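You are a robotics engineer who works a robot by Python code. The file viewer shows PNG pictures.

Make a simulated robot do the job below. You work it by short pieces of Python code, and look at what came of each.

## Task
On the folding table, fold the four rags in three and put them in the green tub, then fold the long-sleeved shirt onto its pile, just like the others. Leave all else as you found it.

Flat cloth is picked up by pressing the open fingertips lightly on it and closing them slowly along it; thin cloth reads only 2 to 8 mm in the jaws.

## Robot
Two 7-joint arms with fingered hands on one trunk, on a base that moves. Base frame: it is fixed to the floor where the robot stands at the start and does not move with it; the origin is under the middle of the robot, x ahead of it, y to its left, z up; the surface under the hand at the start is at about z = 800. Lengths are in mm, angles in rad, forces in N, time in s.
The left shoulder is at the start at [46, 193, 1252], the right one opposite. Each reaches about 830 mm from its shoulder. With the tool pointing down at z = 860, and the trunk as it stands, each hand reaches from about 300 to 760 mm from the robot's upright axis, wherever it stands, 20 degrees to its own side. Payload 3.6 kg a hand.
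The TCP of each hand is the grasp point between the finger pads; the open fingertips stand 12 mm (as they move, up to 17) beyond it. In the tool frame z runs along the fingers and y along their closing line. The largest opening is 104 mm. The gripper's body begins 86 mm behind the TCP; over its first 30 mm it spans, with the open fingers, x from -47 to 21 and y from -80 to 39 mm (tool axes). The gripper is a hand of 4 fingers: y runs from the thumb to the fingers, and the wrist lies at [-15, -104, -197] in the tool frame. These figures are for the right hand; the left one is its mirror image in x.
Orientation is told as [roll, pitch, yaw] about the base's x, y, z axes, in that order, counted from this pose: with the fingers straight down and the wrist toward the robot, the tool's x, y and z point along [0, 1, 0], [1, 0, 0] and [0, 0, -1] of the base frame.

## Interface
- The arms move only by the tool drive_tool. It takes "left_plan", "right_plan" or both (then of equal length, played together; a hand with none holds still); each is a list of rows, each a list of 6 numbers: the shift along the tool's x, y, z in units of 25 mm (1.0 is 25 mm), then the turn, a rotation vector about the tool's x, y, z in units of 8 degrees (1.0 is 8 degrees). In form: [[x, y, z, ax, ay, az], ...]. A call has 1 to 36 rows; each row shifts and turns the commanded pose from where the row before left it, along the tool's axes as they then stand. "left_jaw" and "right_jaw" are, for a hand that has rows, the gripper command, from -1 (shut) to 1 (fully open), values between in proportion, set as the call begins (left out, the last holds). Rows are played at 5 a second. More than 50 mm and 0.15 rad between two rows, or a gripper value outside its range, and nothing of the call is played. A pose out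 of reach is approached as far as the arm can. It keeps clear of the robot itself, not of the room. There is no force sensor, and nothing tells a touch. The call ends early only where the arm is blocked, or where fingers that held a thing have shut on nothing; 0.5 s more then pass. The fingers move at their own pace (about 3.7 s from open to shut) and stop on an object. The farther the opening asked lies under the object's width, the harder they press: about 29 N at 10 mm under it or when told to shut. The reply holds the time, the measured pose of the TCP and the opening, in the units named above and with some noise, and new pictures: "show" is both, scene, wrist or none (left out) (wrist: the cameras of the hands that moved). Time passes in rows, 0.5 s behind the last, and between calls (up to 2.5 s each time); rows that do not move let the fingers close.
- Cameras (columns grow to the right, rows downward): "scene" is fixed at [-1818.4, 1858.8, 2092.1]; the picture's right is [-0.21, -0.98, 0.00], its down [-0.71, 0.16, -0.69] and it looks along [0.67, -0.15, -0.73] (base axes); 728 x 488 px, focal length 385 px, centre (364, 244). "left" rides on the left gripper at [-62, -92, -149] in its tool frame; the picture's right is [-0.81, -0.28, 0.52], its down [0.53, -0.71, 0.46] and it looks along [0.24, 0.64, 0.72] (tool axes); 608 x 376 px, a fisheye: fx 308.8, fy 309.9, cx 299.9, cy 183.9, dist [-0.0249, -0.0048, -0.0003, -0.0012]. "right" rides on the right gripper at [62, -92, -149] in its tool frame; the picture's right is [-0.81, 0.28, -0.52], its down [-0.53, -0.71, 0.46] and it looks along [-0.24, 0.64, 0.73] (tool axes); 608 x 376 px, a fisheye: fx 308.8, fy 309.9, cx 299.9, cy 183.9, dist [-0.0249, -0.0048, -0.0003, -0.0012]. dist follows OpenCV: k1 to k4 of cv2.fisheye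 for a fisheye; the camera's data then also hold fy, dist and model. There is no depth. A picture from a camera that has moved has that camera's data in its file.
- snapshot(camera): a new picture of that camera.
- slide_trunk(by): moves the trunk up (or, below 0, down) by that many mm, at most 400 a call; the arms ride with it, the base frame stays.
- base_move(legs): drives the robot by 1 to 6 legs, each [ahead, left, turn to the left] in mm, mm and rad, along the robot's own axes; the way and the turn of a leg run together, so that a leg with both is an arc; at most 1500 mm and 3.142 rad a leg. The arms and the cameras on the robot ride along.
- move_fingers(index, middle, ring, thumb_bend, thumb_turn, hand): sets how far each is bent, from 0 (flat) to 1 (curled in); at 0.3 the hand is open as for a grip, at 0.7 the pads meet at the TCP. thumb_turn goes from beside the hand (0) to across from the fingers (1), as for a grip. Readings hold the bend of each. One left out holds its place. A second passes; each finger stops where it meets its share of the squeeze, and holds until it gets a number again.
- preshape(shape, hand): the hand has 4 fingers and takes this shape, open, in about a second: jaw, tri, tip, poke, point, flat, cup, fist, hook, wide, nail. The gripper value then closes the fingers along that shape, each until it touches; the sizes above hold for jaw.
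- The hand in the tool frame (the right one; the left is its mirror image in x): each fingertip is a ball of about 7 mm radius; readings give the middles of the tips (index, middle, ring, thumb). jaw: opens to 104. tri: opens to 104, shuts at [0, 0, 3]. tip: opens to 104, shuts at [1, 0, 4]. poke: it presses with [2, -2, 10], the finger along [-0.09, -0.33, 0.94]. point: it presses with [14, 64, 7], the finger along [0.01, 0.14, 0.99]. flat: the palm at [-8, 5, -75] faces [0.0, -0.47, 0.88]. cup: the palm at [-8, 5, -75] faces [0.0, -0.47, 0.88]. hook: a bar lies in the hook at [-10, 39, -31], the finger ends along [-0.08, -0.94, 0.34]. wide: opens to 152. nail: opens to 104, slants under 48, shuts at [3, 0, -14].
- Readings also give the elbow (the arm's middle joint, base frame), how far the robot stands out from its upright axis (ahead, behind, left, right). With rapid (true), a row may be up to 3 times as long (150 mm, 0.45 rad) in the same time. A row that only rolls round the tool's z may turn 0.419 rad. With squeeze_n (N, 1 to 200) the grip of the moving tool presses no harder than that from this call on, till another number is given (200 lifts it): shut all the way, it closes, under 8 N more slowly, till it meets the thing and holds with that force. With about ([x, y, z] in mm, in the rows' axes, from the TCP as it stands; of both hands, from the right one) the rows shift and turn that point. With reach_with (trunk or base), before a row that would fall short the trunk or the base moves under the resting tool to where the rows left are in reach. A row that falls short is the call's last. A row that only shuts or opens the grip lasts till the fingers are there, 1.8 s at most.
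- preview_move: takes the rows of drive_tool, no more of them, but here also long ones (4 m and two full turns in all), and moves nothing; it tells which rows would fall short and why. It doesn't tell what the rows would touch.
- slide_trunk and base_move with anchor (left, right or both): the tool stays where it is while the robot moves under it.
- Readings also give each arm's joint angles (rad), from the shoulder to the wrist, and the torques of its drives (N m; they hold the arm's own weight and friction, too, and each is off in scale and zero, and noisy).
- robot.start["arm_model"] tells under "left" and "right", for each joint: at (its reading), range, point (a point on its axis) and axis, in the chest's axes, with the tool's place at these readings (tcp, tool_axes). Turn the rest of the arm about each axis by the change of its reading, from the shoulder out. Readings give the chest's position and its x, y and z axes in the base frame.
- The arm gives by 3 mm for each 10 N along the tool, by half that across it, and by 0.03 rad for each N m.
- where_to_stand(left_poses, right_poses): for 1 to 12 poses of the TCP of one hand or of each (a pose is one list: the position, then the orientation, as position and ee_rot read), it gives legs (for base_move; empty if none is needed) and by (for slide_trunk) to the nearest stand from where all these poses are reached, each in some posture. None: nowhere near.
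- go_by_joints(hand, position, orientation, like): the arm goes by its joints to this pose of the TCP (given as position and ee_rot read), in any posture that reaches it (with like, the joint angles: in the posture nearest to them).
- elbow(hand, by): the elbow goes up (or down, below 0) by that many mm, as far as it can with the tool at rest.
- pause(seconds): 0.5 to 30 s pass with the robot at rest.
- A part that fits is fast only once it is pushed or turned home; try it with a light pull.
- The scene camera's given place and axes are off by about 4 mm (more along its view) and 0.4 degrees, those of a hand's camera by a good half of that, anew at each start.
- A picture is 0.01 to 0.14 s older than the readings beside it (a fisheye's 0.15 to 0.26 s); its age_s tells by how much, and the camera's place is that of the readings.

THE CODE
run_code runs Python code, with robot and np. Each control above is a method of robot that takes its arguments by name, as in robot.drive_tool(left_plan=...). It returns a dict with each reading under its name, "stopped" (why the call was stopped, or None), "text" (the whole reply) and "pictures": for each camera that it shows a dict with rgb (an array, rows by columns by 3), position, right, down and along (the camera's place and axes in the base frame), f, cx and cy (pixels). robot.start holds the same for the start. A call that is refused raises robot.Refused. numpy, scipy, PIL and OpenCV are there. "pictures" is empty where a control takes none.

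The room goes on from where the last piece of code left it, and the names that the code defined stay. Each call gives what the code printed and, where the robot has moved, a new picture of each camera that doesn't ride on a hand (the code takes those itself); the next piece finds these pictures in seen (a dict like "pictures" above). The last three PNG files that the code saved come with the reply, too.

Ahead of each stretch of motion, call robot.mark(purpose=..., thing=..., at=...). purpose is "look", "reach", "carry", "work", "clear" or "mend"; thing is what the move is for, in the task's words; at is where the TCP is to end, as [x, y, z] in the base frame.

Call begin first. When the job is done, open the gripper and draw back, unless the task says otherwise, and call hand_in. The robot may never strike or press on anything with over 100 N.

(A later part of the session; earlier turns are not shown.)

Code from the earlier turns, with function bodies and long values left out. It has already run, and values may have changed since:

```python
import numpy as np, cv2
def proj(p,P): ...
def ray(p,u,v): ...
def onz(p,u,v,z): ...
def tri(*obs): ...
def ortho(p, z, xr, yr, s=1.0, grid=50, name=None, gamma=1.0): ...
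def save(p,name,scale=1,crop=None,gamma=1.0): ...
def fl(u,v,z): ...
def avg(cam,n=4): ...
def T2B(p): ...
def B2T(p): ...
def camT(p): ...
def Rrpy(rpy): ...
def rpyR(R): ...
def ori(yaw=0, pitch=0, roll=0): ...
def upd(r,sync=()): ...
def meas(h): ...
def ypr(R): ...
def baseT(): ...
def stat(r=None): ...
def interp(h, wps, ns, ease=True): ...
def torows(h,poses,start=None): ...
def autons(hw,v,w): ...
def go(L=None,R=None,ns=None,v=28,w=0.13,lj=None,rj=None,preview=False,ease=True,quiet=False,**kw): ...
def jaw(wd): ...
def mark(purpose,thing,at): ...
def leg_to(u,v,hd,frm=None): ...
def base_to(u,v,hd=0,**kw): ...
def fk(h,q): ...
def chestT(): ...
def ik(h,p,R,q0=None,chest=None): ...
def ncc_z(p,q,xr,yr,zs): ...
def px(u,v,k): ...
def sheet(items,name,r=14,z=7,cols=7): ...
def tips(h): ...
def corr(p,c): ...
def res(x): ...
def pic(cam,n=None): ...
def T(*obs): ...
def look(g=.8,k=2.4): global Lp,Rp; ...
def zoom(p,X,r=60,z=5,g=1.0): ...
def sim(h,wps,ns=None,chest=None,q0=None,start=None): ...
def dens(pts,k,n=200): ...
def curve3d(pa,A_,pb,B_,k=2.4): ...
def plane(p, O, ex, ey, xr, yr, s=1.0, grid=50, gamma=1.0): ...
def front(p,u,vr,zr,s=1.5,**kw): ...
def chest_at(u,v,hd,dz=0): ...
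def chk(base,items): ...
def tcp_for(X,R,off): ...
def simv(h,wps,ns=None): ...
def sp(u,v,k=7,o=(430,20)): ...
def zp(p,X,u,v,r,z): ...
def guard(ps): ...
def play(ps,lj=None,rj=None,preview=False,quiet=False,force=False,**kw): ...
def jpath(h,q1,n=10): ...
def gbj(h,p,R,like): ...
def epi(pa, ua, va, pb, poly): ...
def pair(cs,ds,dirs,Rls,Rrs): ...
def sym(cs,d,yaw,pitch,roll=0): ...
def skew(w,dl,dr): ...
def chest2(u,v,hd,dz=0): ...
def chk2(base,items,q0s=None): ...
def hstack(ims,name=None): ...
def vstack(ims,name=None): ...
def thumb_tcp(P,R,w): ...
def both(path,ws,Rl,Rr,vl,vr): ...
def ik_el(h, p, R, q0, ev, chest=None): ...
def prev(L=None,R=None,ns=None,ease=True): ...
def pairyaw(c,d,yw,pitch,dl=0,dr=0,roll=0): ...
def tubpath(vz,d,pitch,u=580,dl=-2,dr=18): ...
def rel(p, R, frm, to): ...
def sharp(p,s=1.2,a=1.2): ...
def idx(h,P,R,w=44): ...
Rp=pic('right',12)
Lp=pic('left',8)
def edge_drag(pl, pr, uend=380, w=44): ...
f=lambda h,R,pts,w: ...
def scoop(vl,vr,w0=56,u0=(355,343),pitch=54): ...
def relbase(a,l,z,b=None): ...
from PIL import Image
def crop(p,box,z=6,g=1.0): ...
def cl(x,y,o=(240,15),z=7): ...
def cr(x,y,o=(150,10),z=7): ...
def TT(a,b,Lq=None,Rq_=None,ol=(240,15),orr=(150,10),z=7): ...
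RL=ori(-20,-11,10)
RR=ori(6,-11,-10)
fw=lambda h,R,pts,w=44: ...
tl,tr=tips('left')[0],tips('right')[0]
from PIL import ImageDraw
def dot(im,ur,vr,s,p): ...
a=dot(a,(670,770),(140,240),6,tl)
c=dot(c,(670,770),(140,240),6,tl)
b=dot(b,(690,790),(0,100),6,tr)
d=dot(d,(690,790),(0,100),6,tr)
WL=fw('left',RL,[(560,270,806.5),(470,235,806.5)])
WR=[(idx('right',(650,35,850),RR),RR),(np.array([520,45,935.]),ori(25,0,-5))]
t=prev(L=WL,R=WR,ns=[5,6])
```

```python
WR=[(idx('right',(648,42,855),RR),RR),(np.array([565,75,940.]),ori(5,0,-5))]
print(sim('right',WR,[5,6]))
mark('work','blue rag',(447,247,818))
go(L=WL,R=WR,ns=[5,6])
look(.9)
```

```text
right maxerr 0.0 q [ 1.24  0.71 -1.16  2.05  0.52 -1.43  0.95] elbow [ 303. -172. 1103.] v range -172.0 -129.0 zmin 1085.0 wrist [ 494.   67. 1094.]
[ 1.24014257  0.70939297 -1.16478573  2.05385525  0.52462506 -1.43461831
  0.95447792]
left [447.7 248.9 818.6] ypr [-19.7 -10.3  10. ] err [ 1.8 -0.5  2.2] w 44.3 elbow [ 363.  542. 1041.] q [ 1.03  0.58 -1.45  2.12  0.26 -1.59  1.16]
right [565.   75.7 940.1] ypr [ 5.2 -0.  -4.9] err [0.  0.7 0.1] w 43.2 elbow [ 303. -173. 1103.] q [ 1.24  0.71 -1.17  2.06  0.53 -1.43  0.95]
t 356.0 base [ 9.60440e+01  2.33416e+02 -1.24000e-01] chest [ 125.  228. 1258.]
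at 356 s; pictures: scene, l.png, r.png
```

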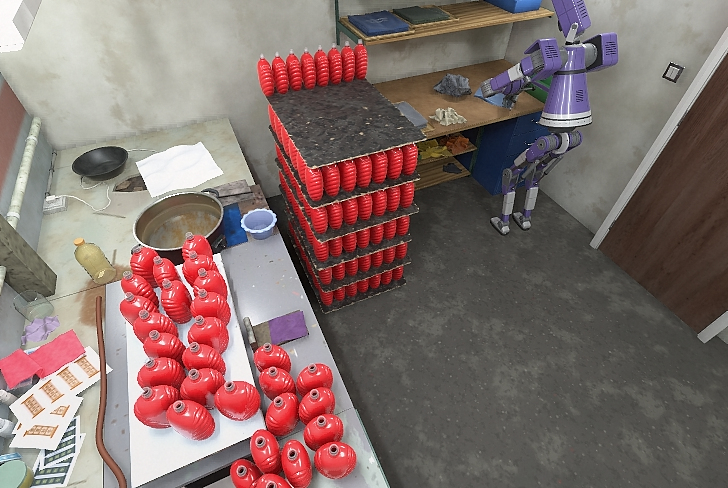

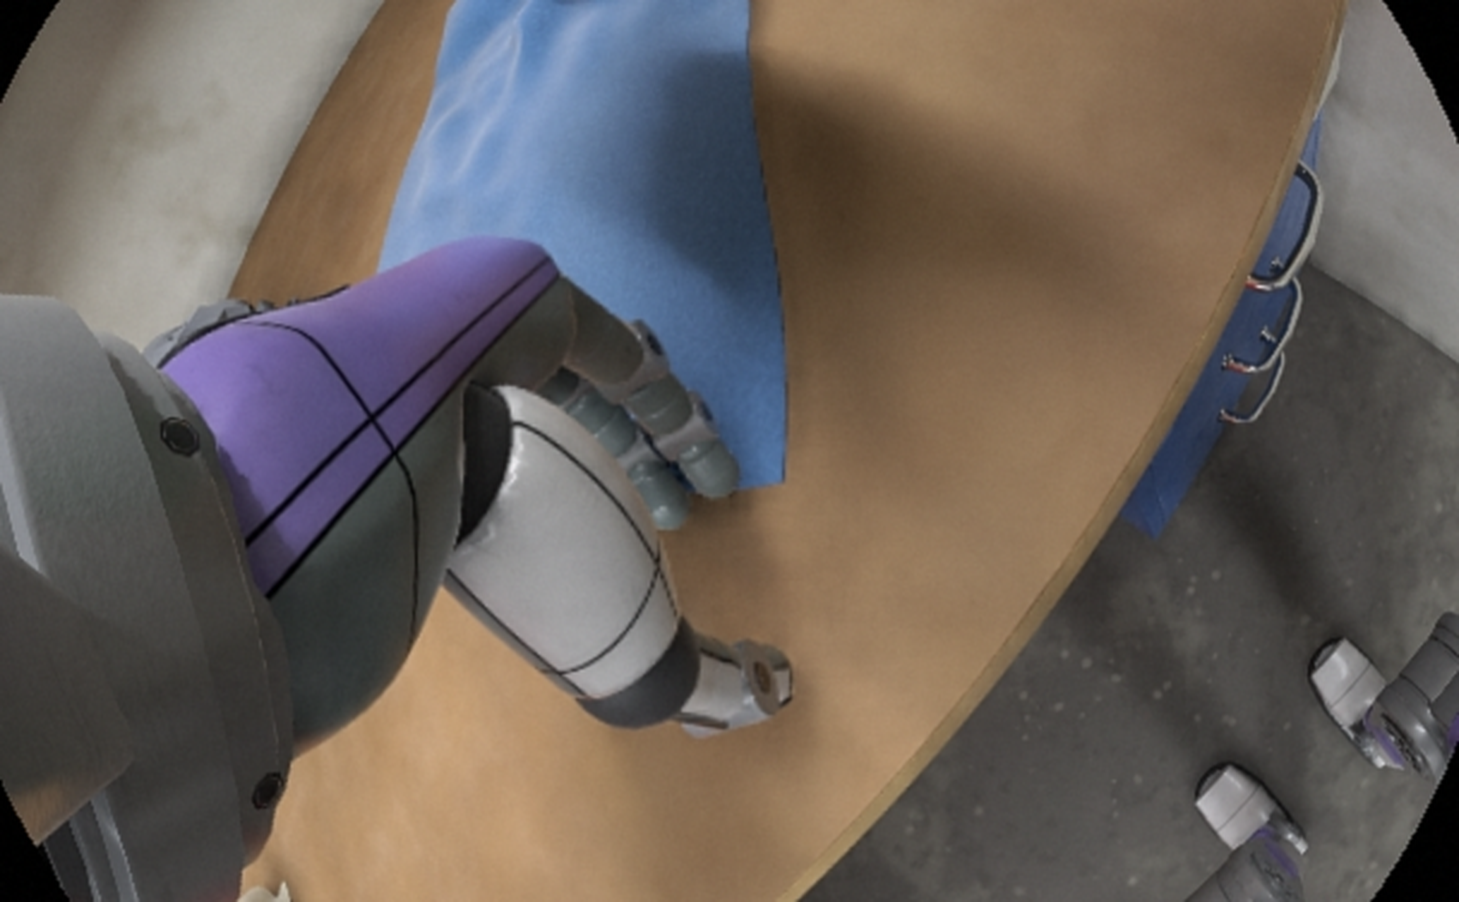

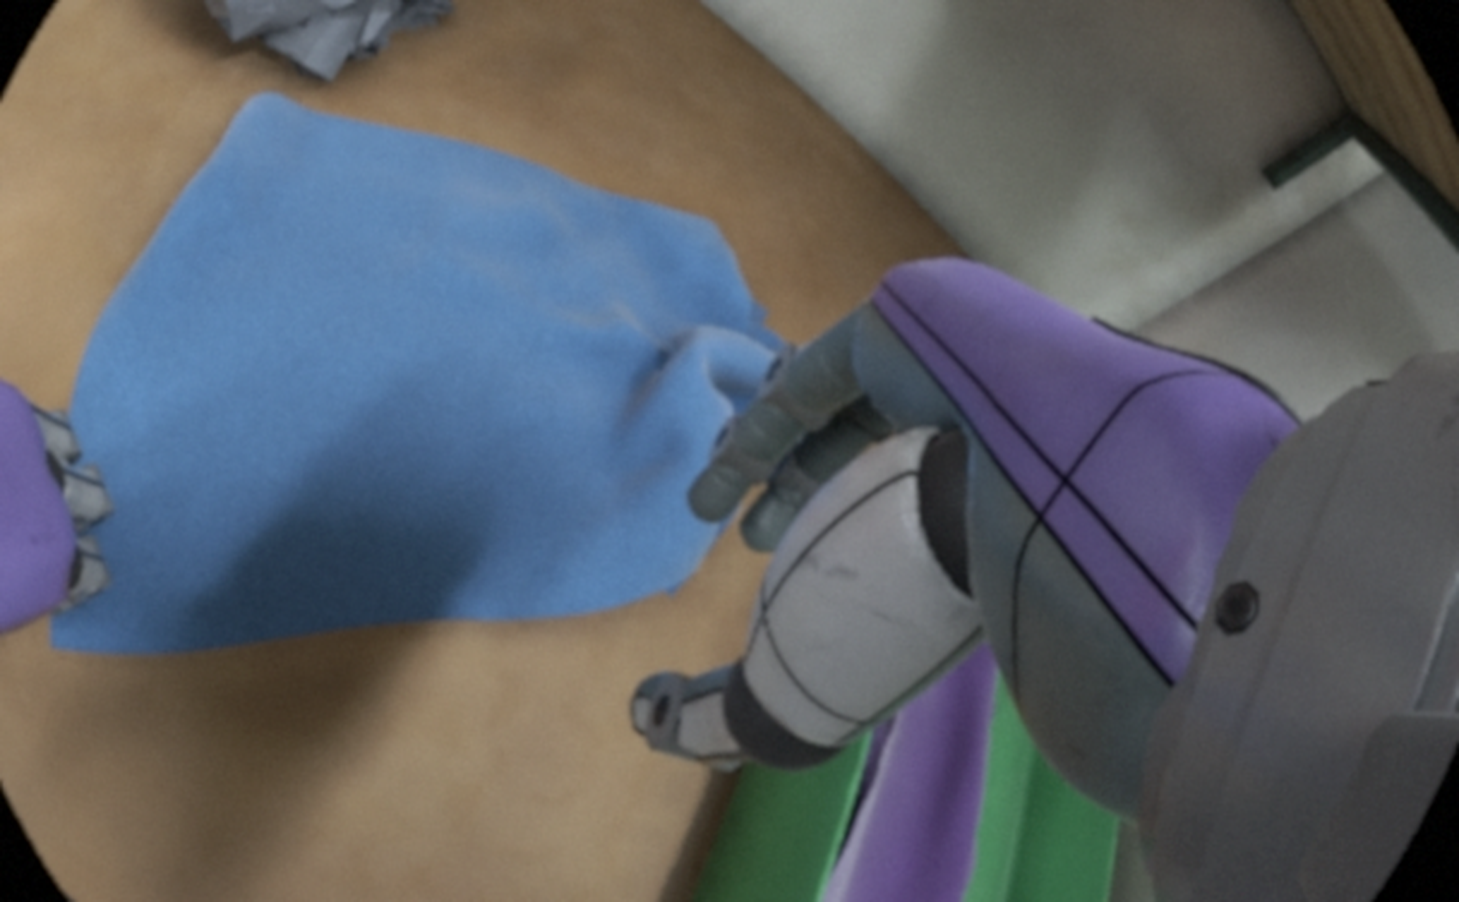

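```python
PB2=(Lp,Rp)
a=ortho(Rp,803,(400,950),(-30,480),1.6,gamma=.8); b=ortho(Lp,803,(400,950),(-30,480),1.6)
hstack([a,b],'o.png')
crop(Rp,(70,20,170,90),10,.8).save('r.png')
```

```text
at 356 s; pictures: o.png, r.png
```

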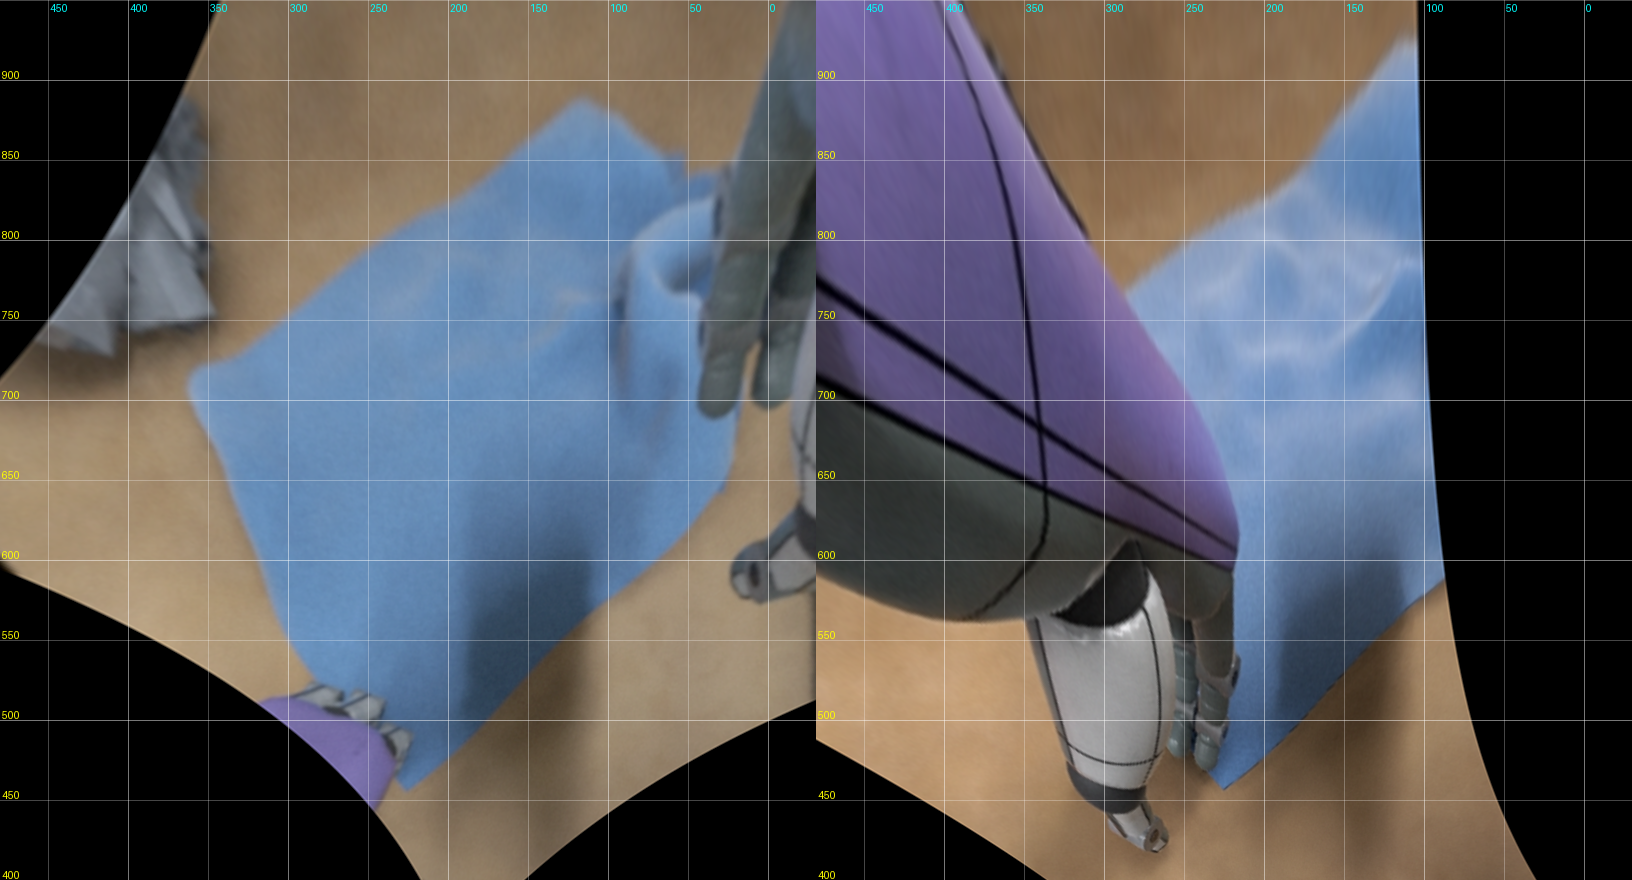

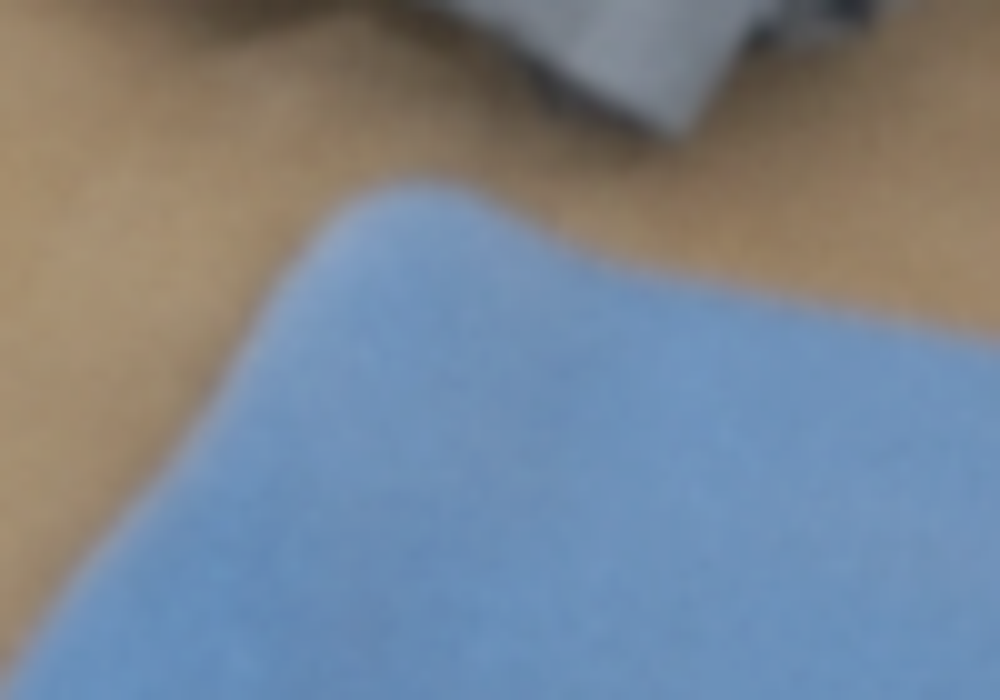

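```python
RL=ori(-20,-11,10); RR=ori(5,-11,-10)
WL=fw('left',RL,[(480,260,850),(590,335,890),(655,350,880)])
WR=[(np.array([555,80,935.]),ori(5,-2,-6)),(idx('right',(520,160,900),RR),RR),(idx('right',(491,220,840),RR),RR)]
ns=[3,4,4]
t=prev(L=WL,R=WR,ns=ns); print(t[:60]); print(sim('left',WL,ns)); print(sim('right',WR,ns))
if t.startswith('every'):
    mark('reach','blue rag',(640,360,890))
    go(L=WL,R=WR,ns=ns)
    look(.9)
```

```text
every row is in reach
left fingertips at the last pose, as n
left maxerr 0.0 q [ 1.29  0.81 -1.21  1.77  0.73 -1.28  0.65] elbow [ 388.  598. 1122.] v range 546.0 614.0 zmin 1045.0 wrist [ 589.  367. 1054.]
[ 1.28660676  0.80644493 -1.20977932  1.76859243  0.73311289 -1.28233948
  0.65436787]
right maxerr 0.0 q [ 1.13  0.3  -1.43  1.95  0.35 -1.73  1.18] elbow [ 333.  -55. 1039.] v range -171.0 -55.0 zmin 1039.0 wrist [ 422.  221. 1014.]
[ 1.13221034  0.29605062 -1.43300238  1.94787975  0.35138742 -1.73421892
  1.1811206 ]
left [631.7 364.4 890.2] ypr [-19.8 -10.9   9.9] err [ 0.9 -0.   0.3] w 44.3 elbow [ 387.  598. 1121.] q [ 1.28  0.8  -1.2   1.77  0.73 -1.28  0.65]
right [464.3 212.2 849.4] ypr [  5.  -11.   -9.9] err [ 0.4 -0.1 -0.5] w 43.2 elbow [ 335.  -56. 1041.] q [ 1.14  0.3  -1.44  1.95  0.36 -1.73  1.19]
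t 358.7 base [ 9.60440e+01  2.33416e+02 -1.24000e-01] chest [ 125.  228. 1258.]
at 359 s; pictures: scene, l.png, r.png
```

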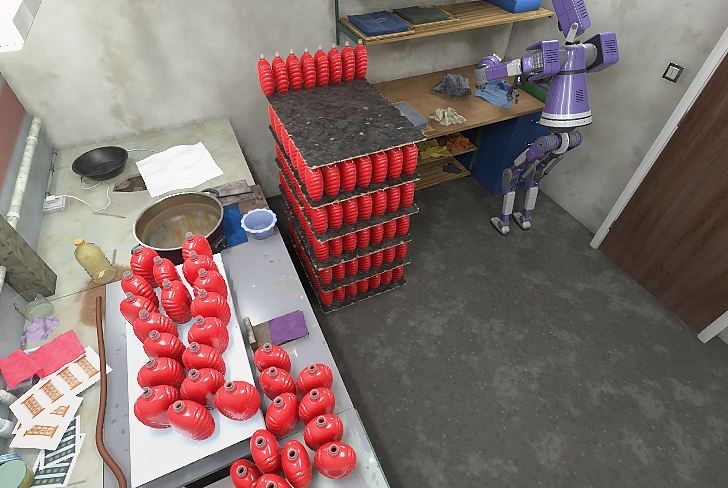

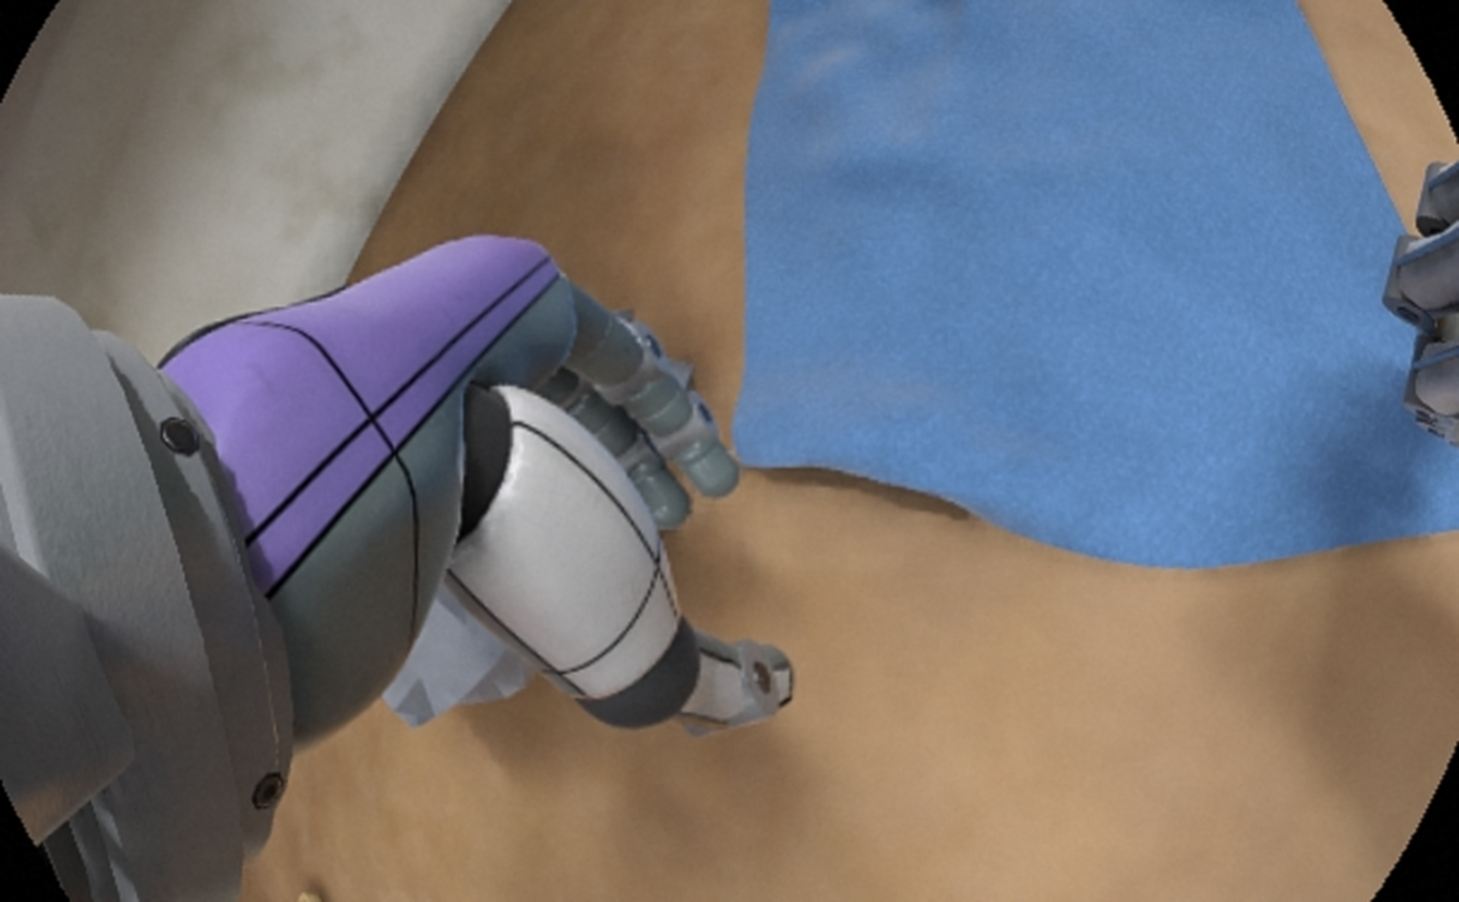

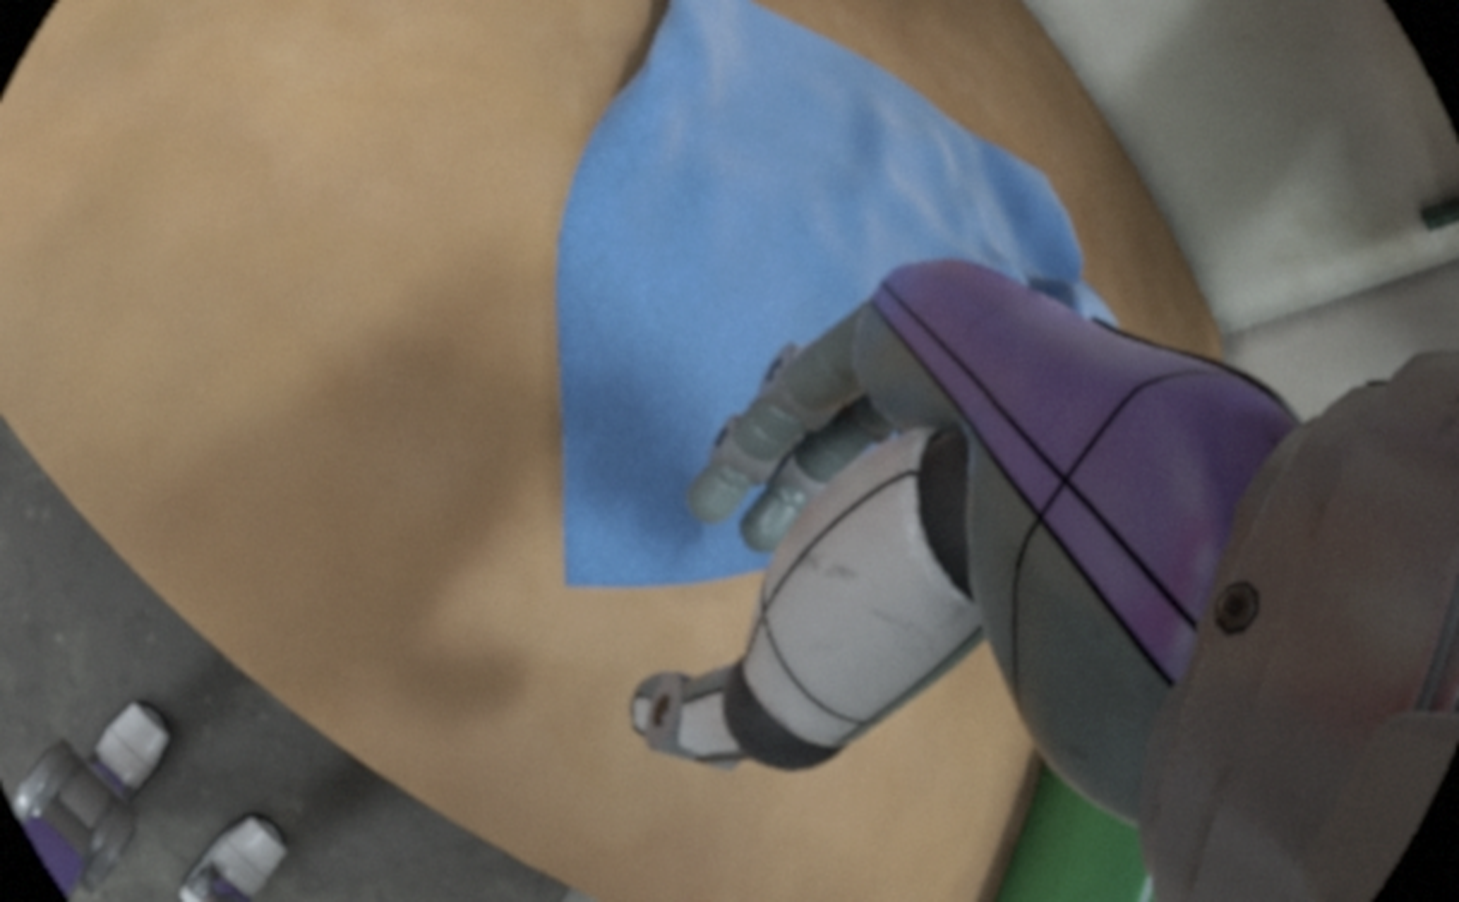

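```python
print(T((Lp,738,458,2.4),(PB2[1],262,95,2.4)))
print(onz(Lp,738/2.4,458/2.4,803),onz(Lp,965/2.4,512/2.4,803),onz(Lp,1180/2.4,567/2.4,803),onz(Rp,567/2.4,585/2.4,803))
a=ortho(Lp,805,(430,800),(130,420),2.4); b=ortho(Rp,805,(430,800),(130,420),2.4,gamma=.8)
hstack([a,b],'o.png')
```

```text
(array([710.8, 360.3, 802. ]), [1.8, 1.8])
[707.45675945 360.23778121 803.        ] [617.57594977 323.87454646 803.        ] [547.20931377 296.90051254 803.        ] [457.85341017 227.05731632 803.        ]
at 359 s; pictures: o.png
```

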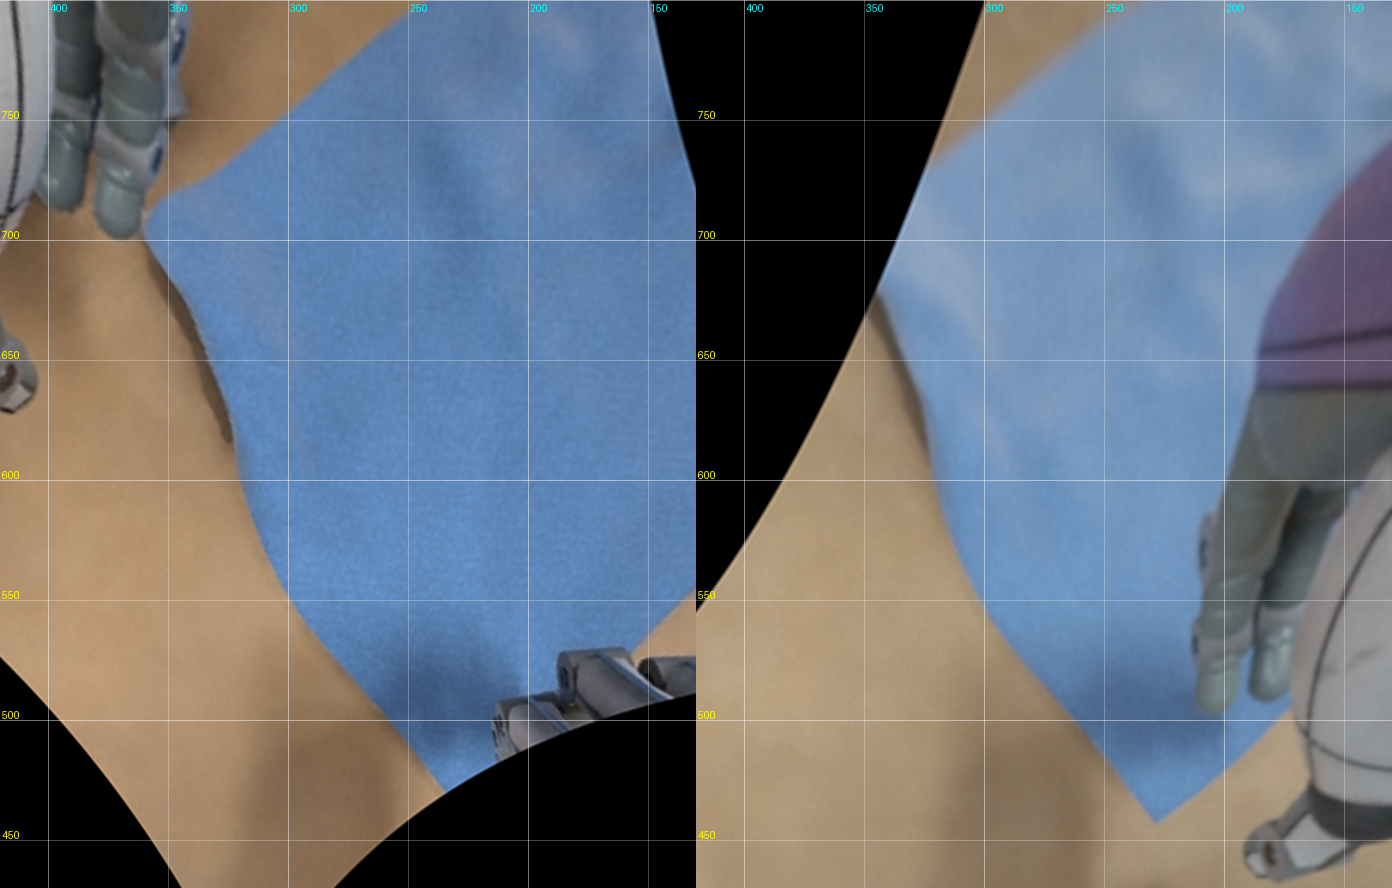

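```python
mark('work','blue rag',(704,172,818))
WL=fw('left',RL,[(690,275,835),(693,268,807),(727,160,806.5)])
ns=[4,2,7]
t=prev(L=WL,ns=ns); print(t[:60]); print(sim('left',WL,ns))
if t.startswith('every'):
    go(L=WL,ns=ns)
    look(.9)
```

```text
every row is in reach
left fingertips at the last pose, as n
left maxerr 0.0 q [ 1.37  0.07 -1.28  0.85  0.61 -1.09  0.59] elbow [ 437.  378. 1097.] v range 378.0 588.0 zmin 1084.0 wrist [661. 177. 981.]
[ 1.36784014  0.07132445 -1.28419258  0.85449376  0.6123364  -1.08582658
  0.58879344]
left [702.9 174.1 818.5] ypr [-19.7 -10.7   9.9] err [ 0.  -0.3  2.1] w 44.8 elbow [ 438.  380. 1098.] q [ 1.37  0.08 -1.29  0.86  0.61 -1.09  0.6 ]
right [463.9 212.3 849.5] ypr [  5.  -11.   -9.9] err [-0.  -0.  -0.4] w 43.2 elbow [ 334.  -55. 1041.] q [ 1.14  0.3  -1.44  1.95  0.36 -1.73  1.19]
t 361.5 base [ 9.60440e+01  2.33416e+02 -1.24000e-01] chest [ 124.  228. 1258.]
at 362 s; pictures: scene, l.png, r.png
```

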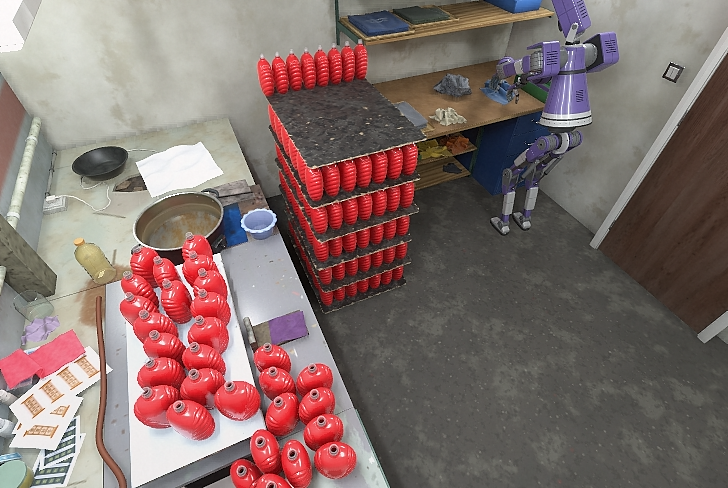

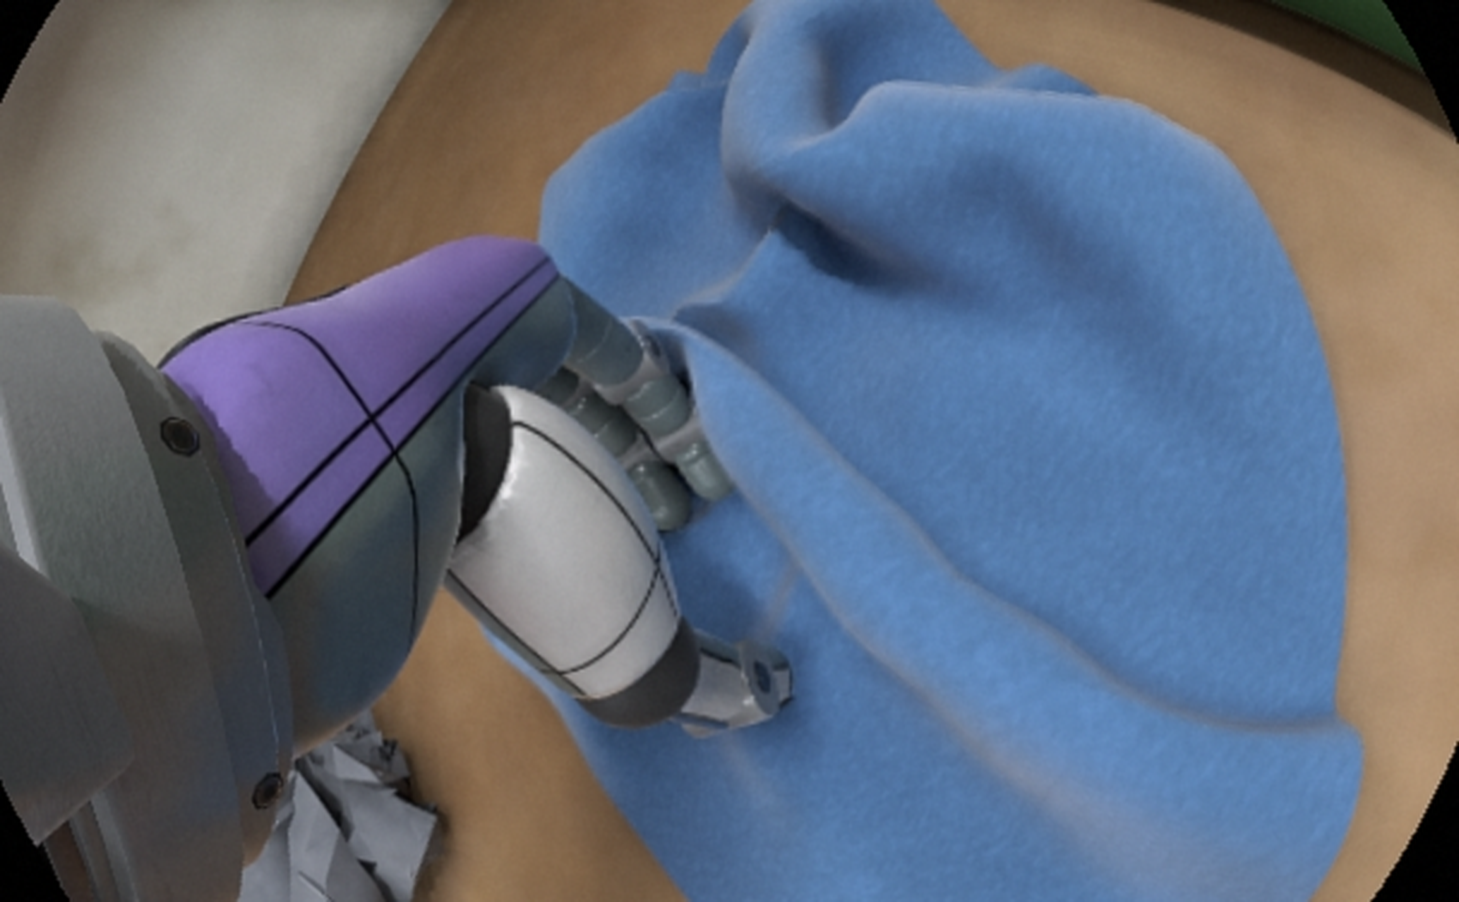

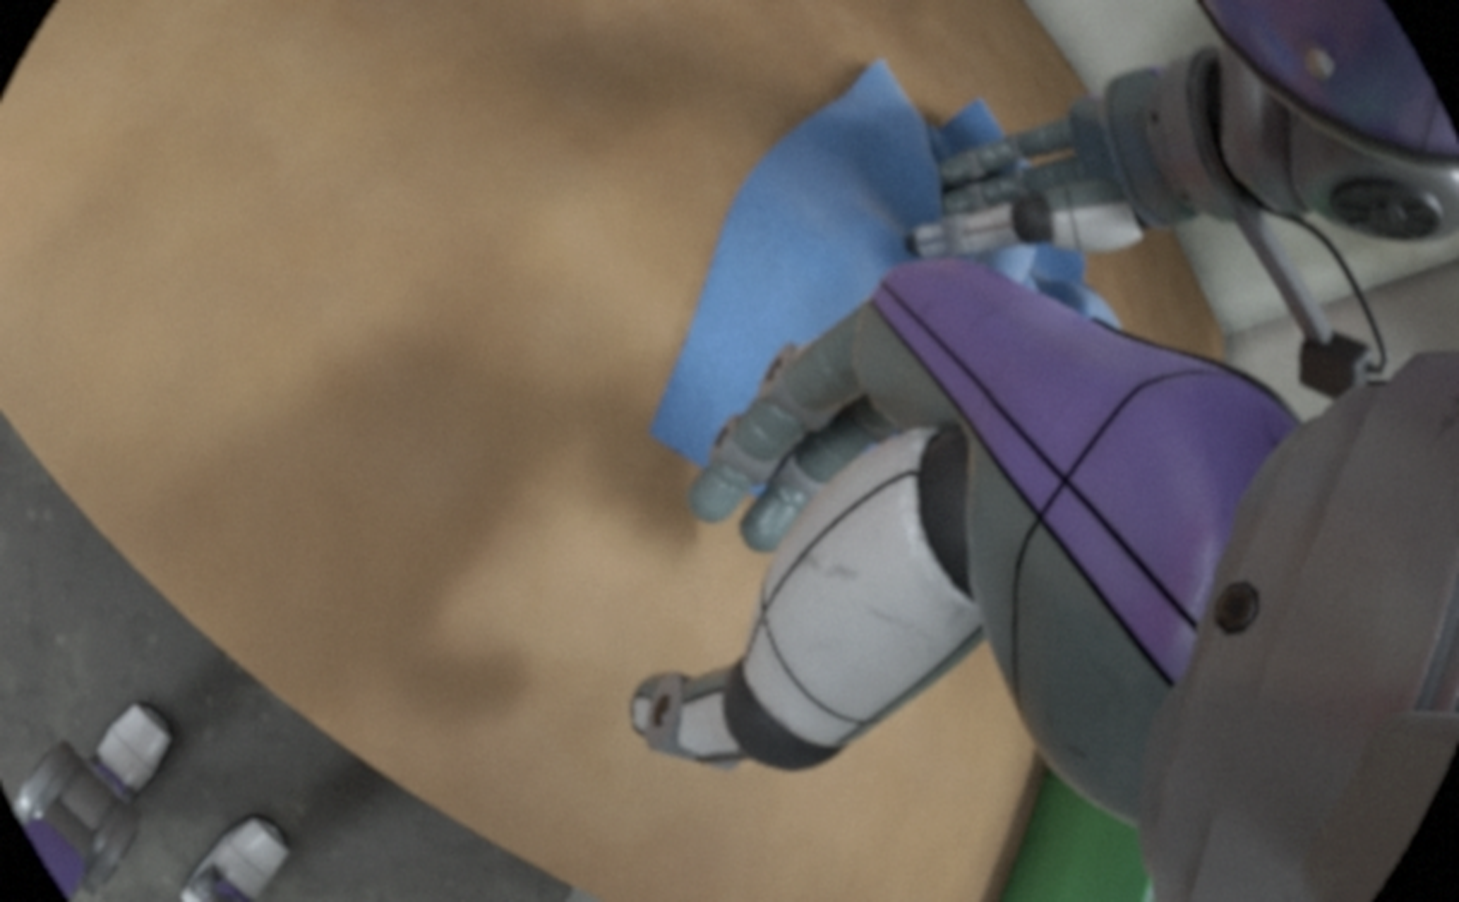

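```python
PB3=(Lp,Rp)
for z in (803,815,830): print(onz(Rp,882/2.4,60/2.4,z))
print(onz(Rp,652/2.4,432/2.4,803))
a=ortho(Lp,805,(470,880),(50,380),2.0); b=ortho(Rp,805,(470,880),(50,380),2.0,gamma=.8)
hstack([a,b],'o.png')
crop(Rp,(280,10,440,120),7,.8).save('r.png')
```

```text
[802.79993401 251.53966003 803.        ]
[778.08239411 254.04700953 815.        ]
[747.18546924 257.18119641 830.        ]
[514.71015653 232.14279117 803.        ]
at 362 s; pictures: o.png, r.png
```

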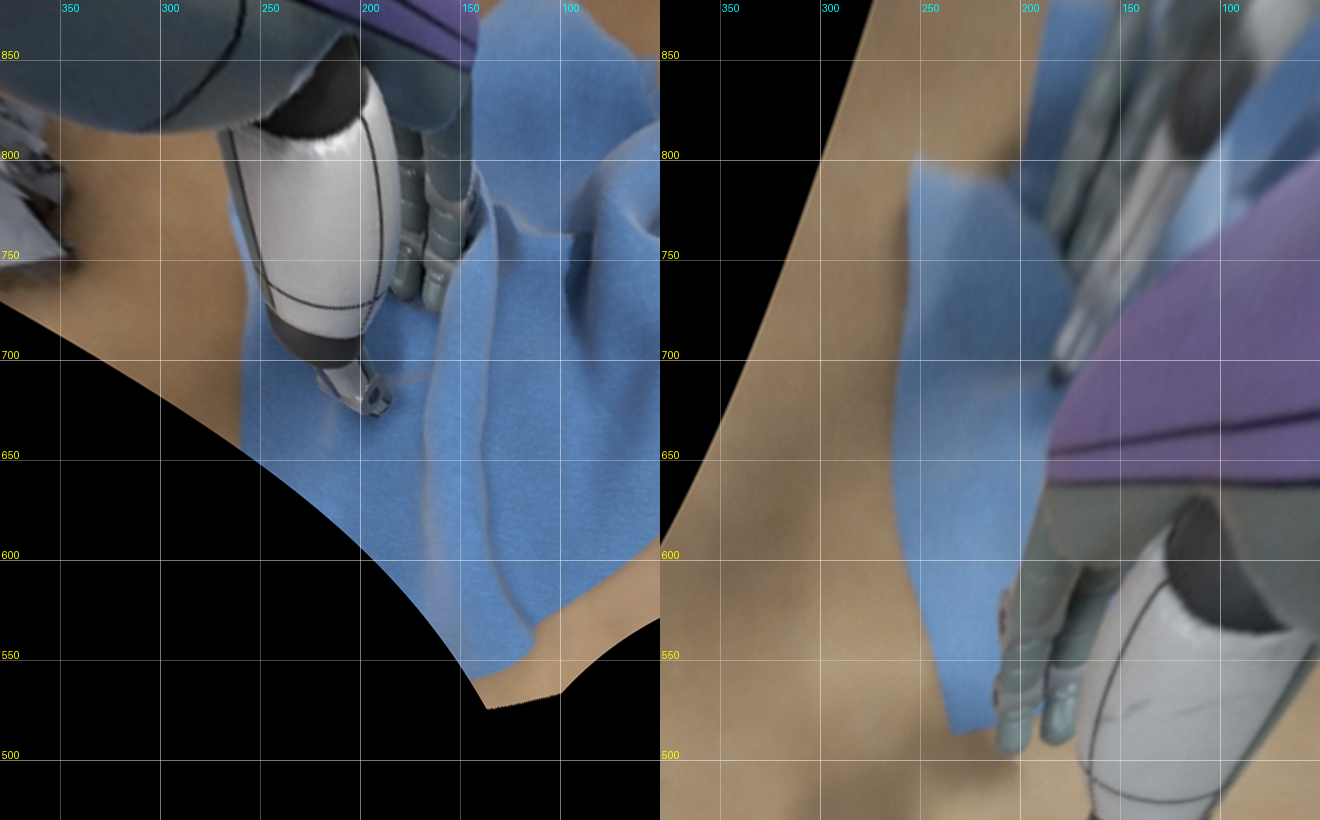

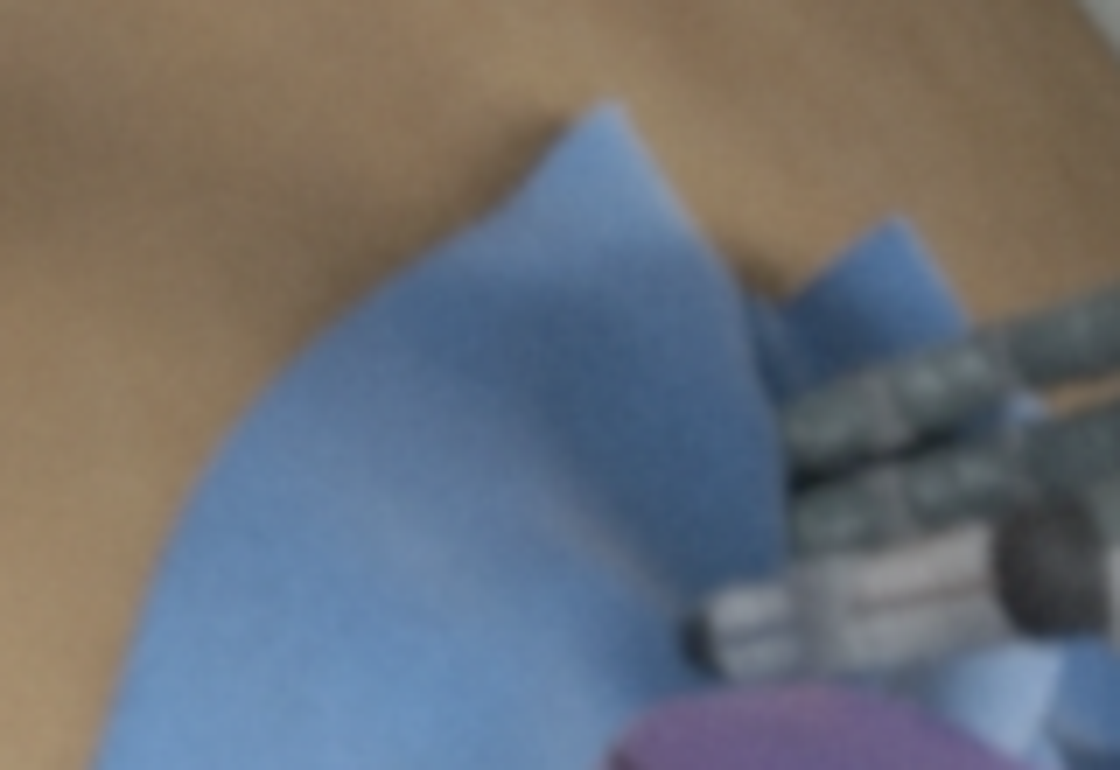

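```python
mark('reach','blue rag',(715,285,870))
WL=fw('left',RL,[(722,175,850),(730,268,862)])
WR=fw('right',RR,[(505,215,840),(535,208,835)])
ns=[3,4]
t=prev(L=WL,R=WR,ns=ns); print(t[:60])
if t.startswith('every'):
    go(L=WL,R=WR,ns=ns)
    look(.9)
    a=ortho(Lp,805,(470,880),(50,380),2.0); b=ortho(Rp,805,(470,880),(50,380),2.0,gamma=.8)
    hstack([a,b],'o.png')
```

```text
every row is in reach
left fingertips at the last pose, as n
left [705.9 282.6 872.2] ypr [-19.8 -10.9   9.8] err [-0.   0.2  0.3] w 44.8 elbow [ 436.  493. 1111.] q [ 1.38  0.44 -1.22  1.28  0.71 -1.22  0.55]
right [508.8 200.3 844.7] ypr [  5.  -11.   -9.9] err [ 0.9 -0.  -0.2] w 43.2 elbow [ 342.  -58. 1050.] q [ 1.18  0.3  -1.39  1.81  0.4  -1.62  1.1 ]
t 363.8 base [ 9.60440e+01  2.33416e+02 -1.24000e-01] chest [ 125.  228. 1258.]
at 364 s; pictures: scene, l.png, r.png, o.png
```

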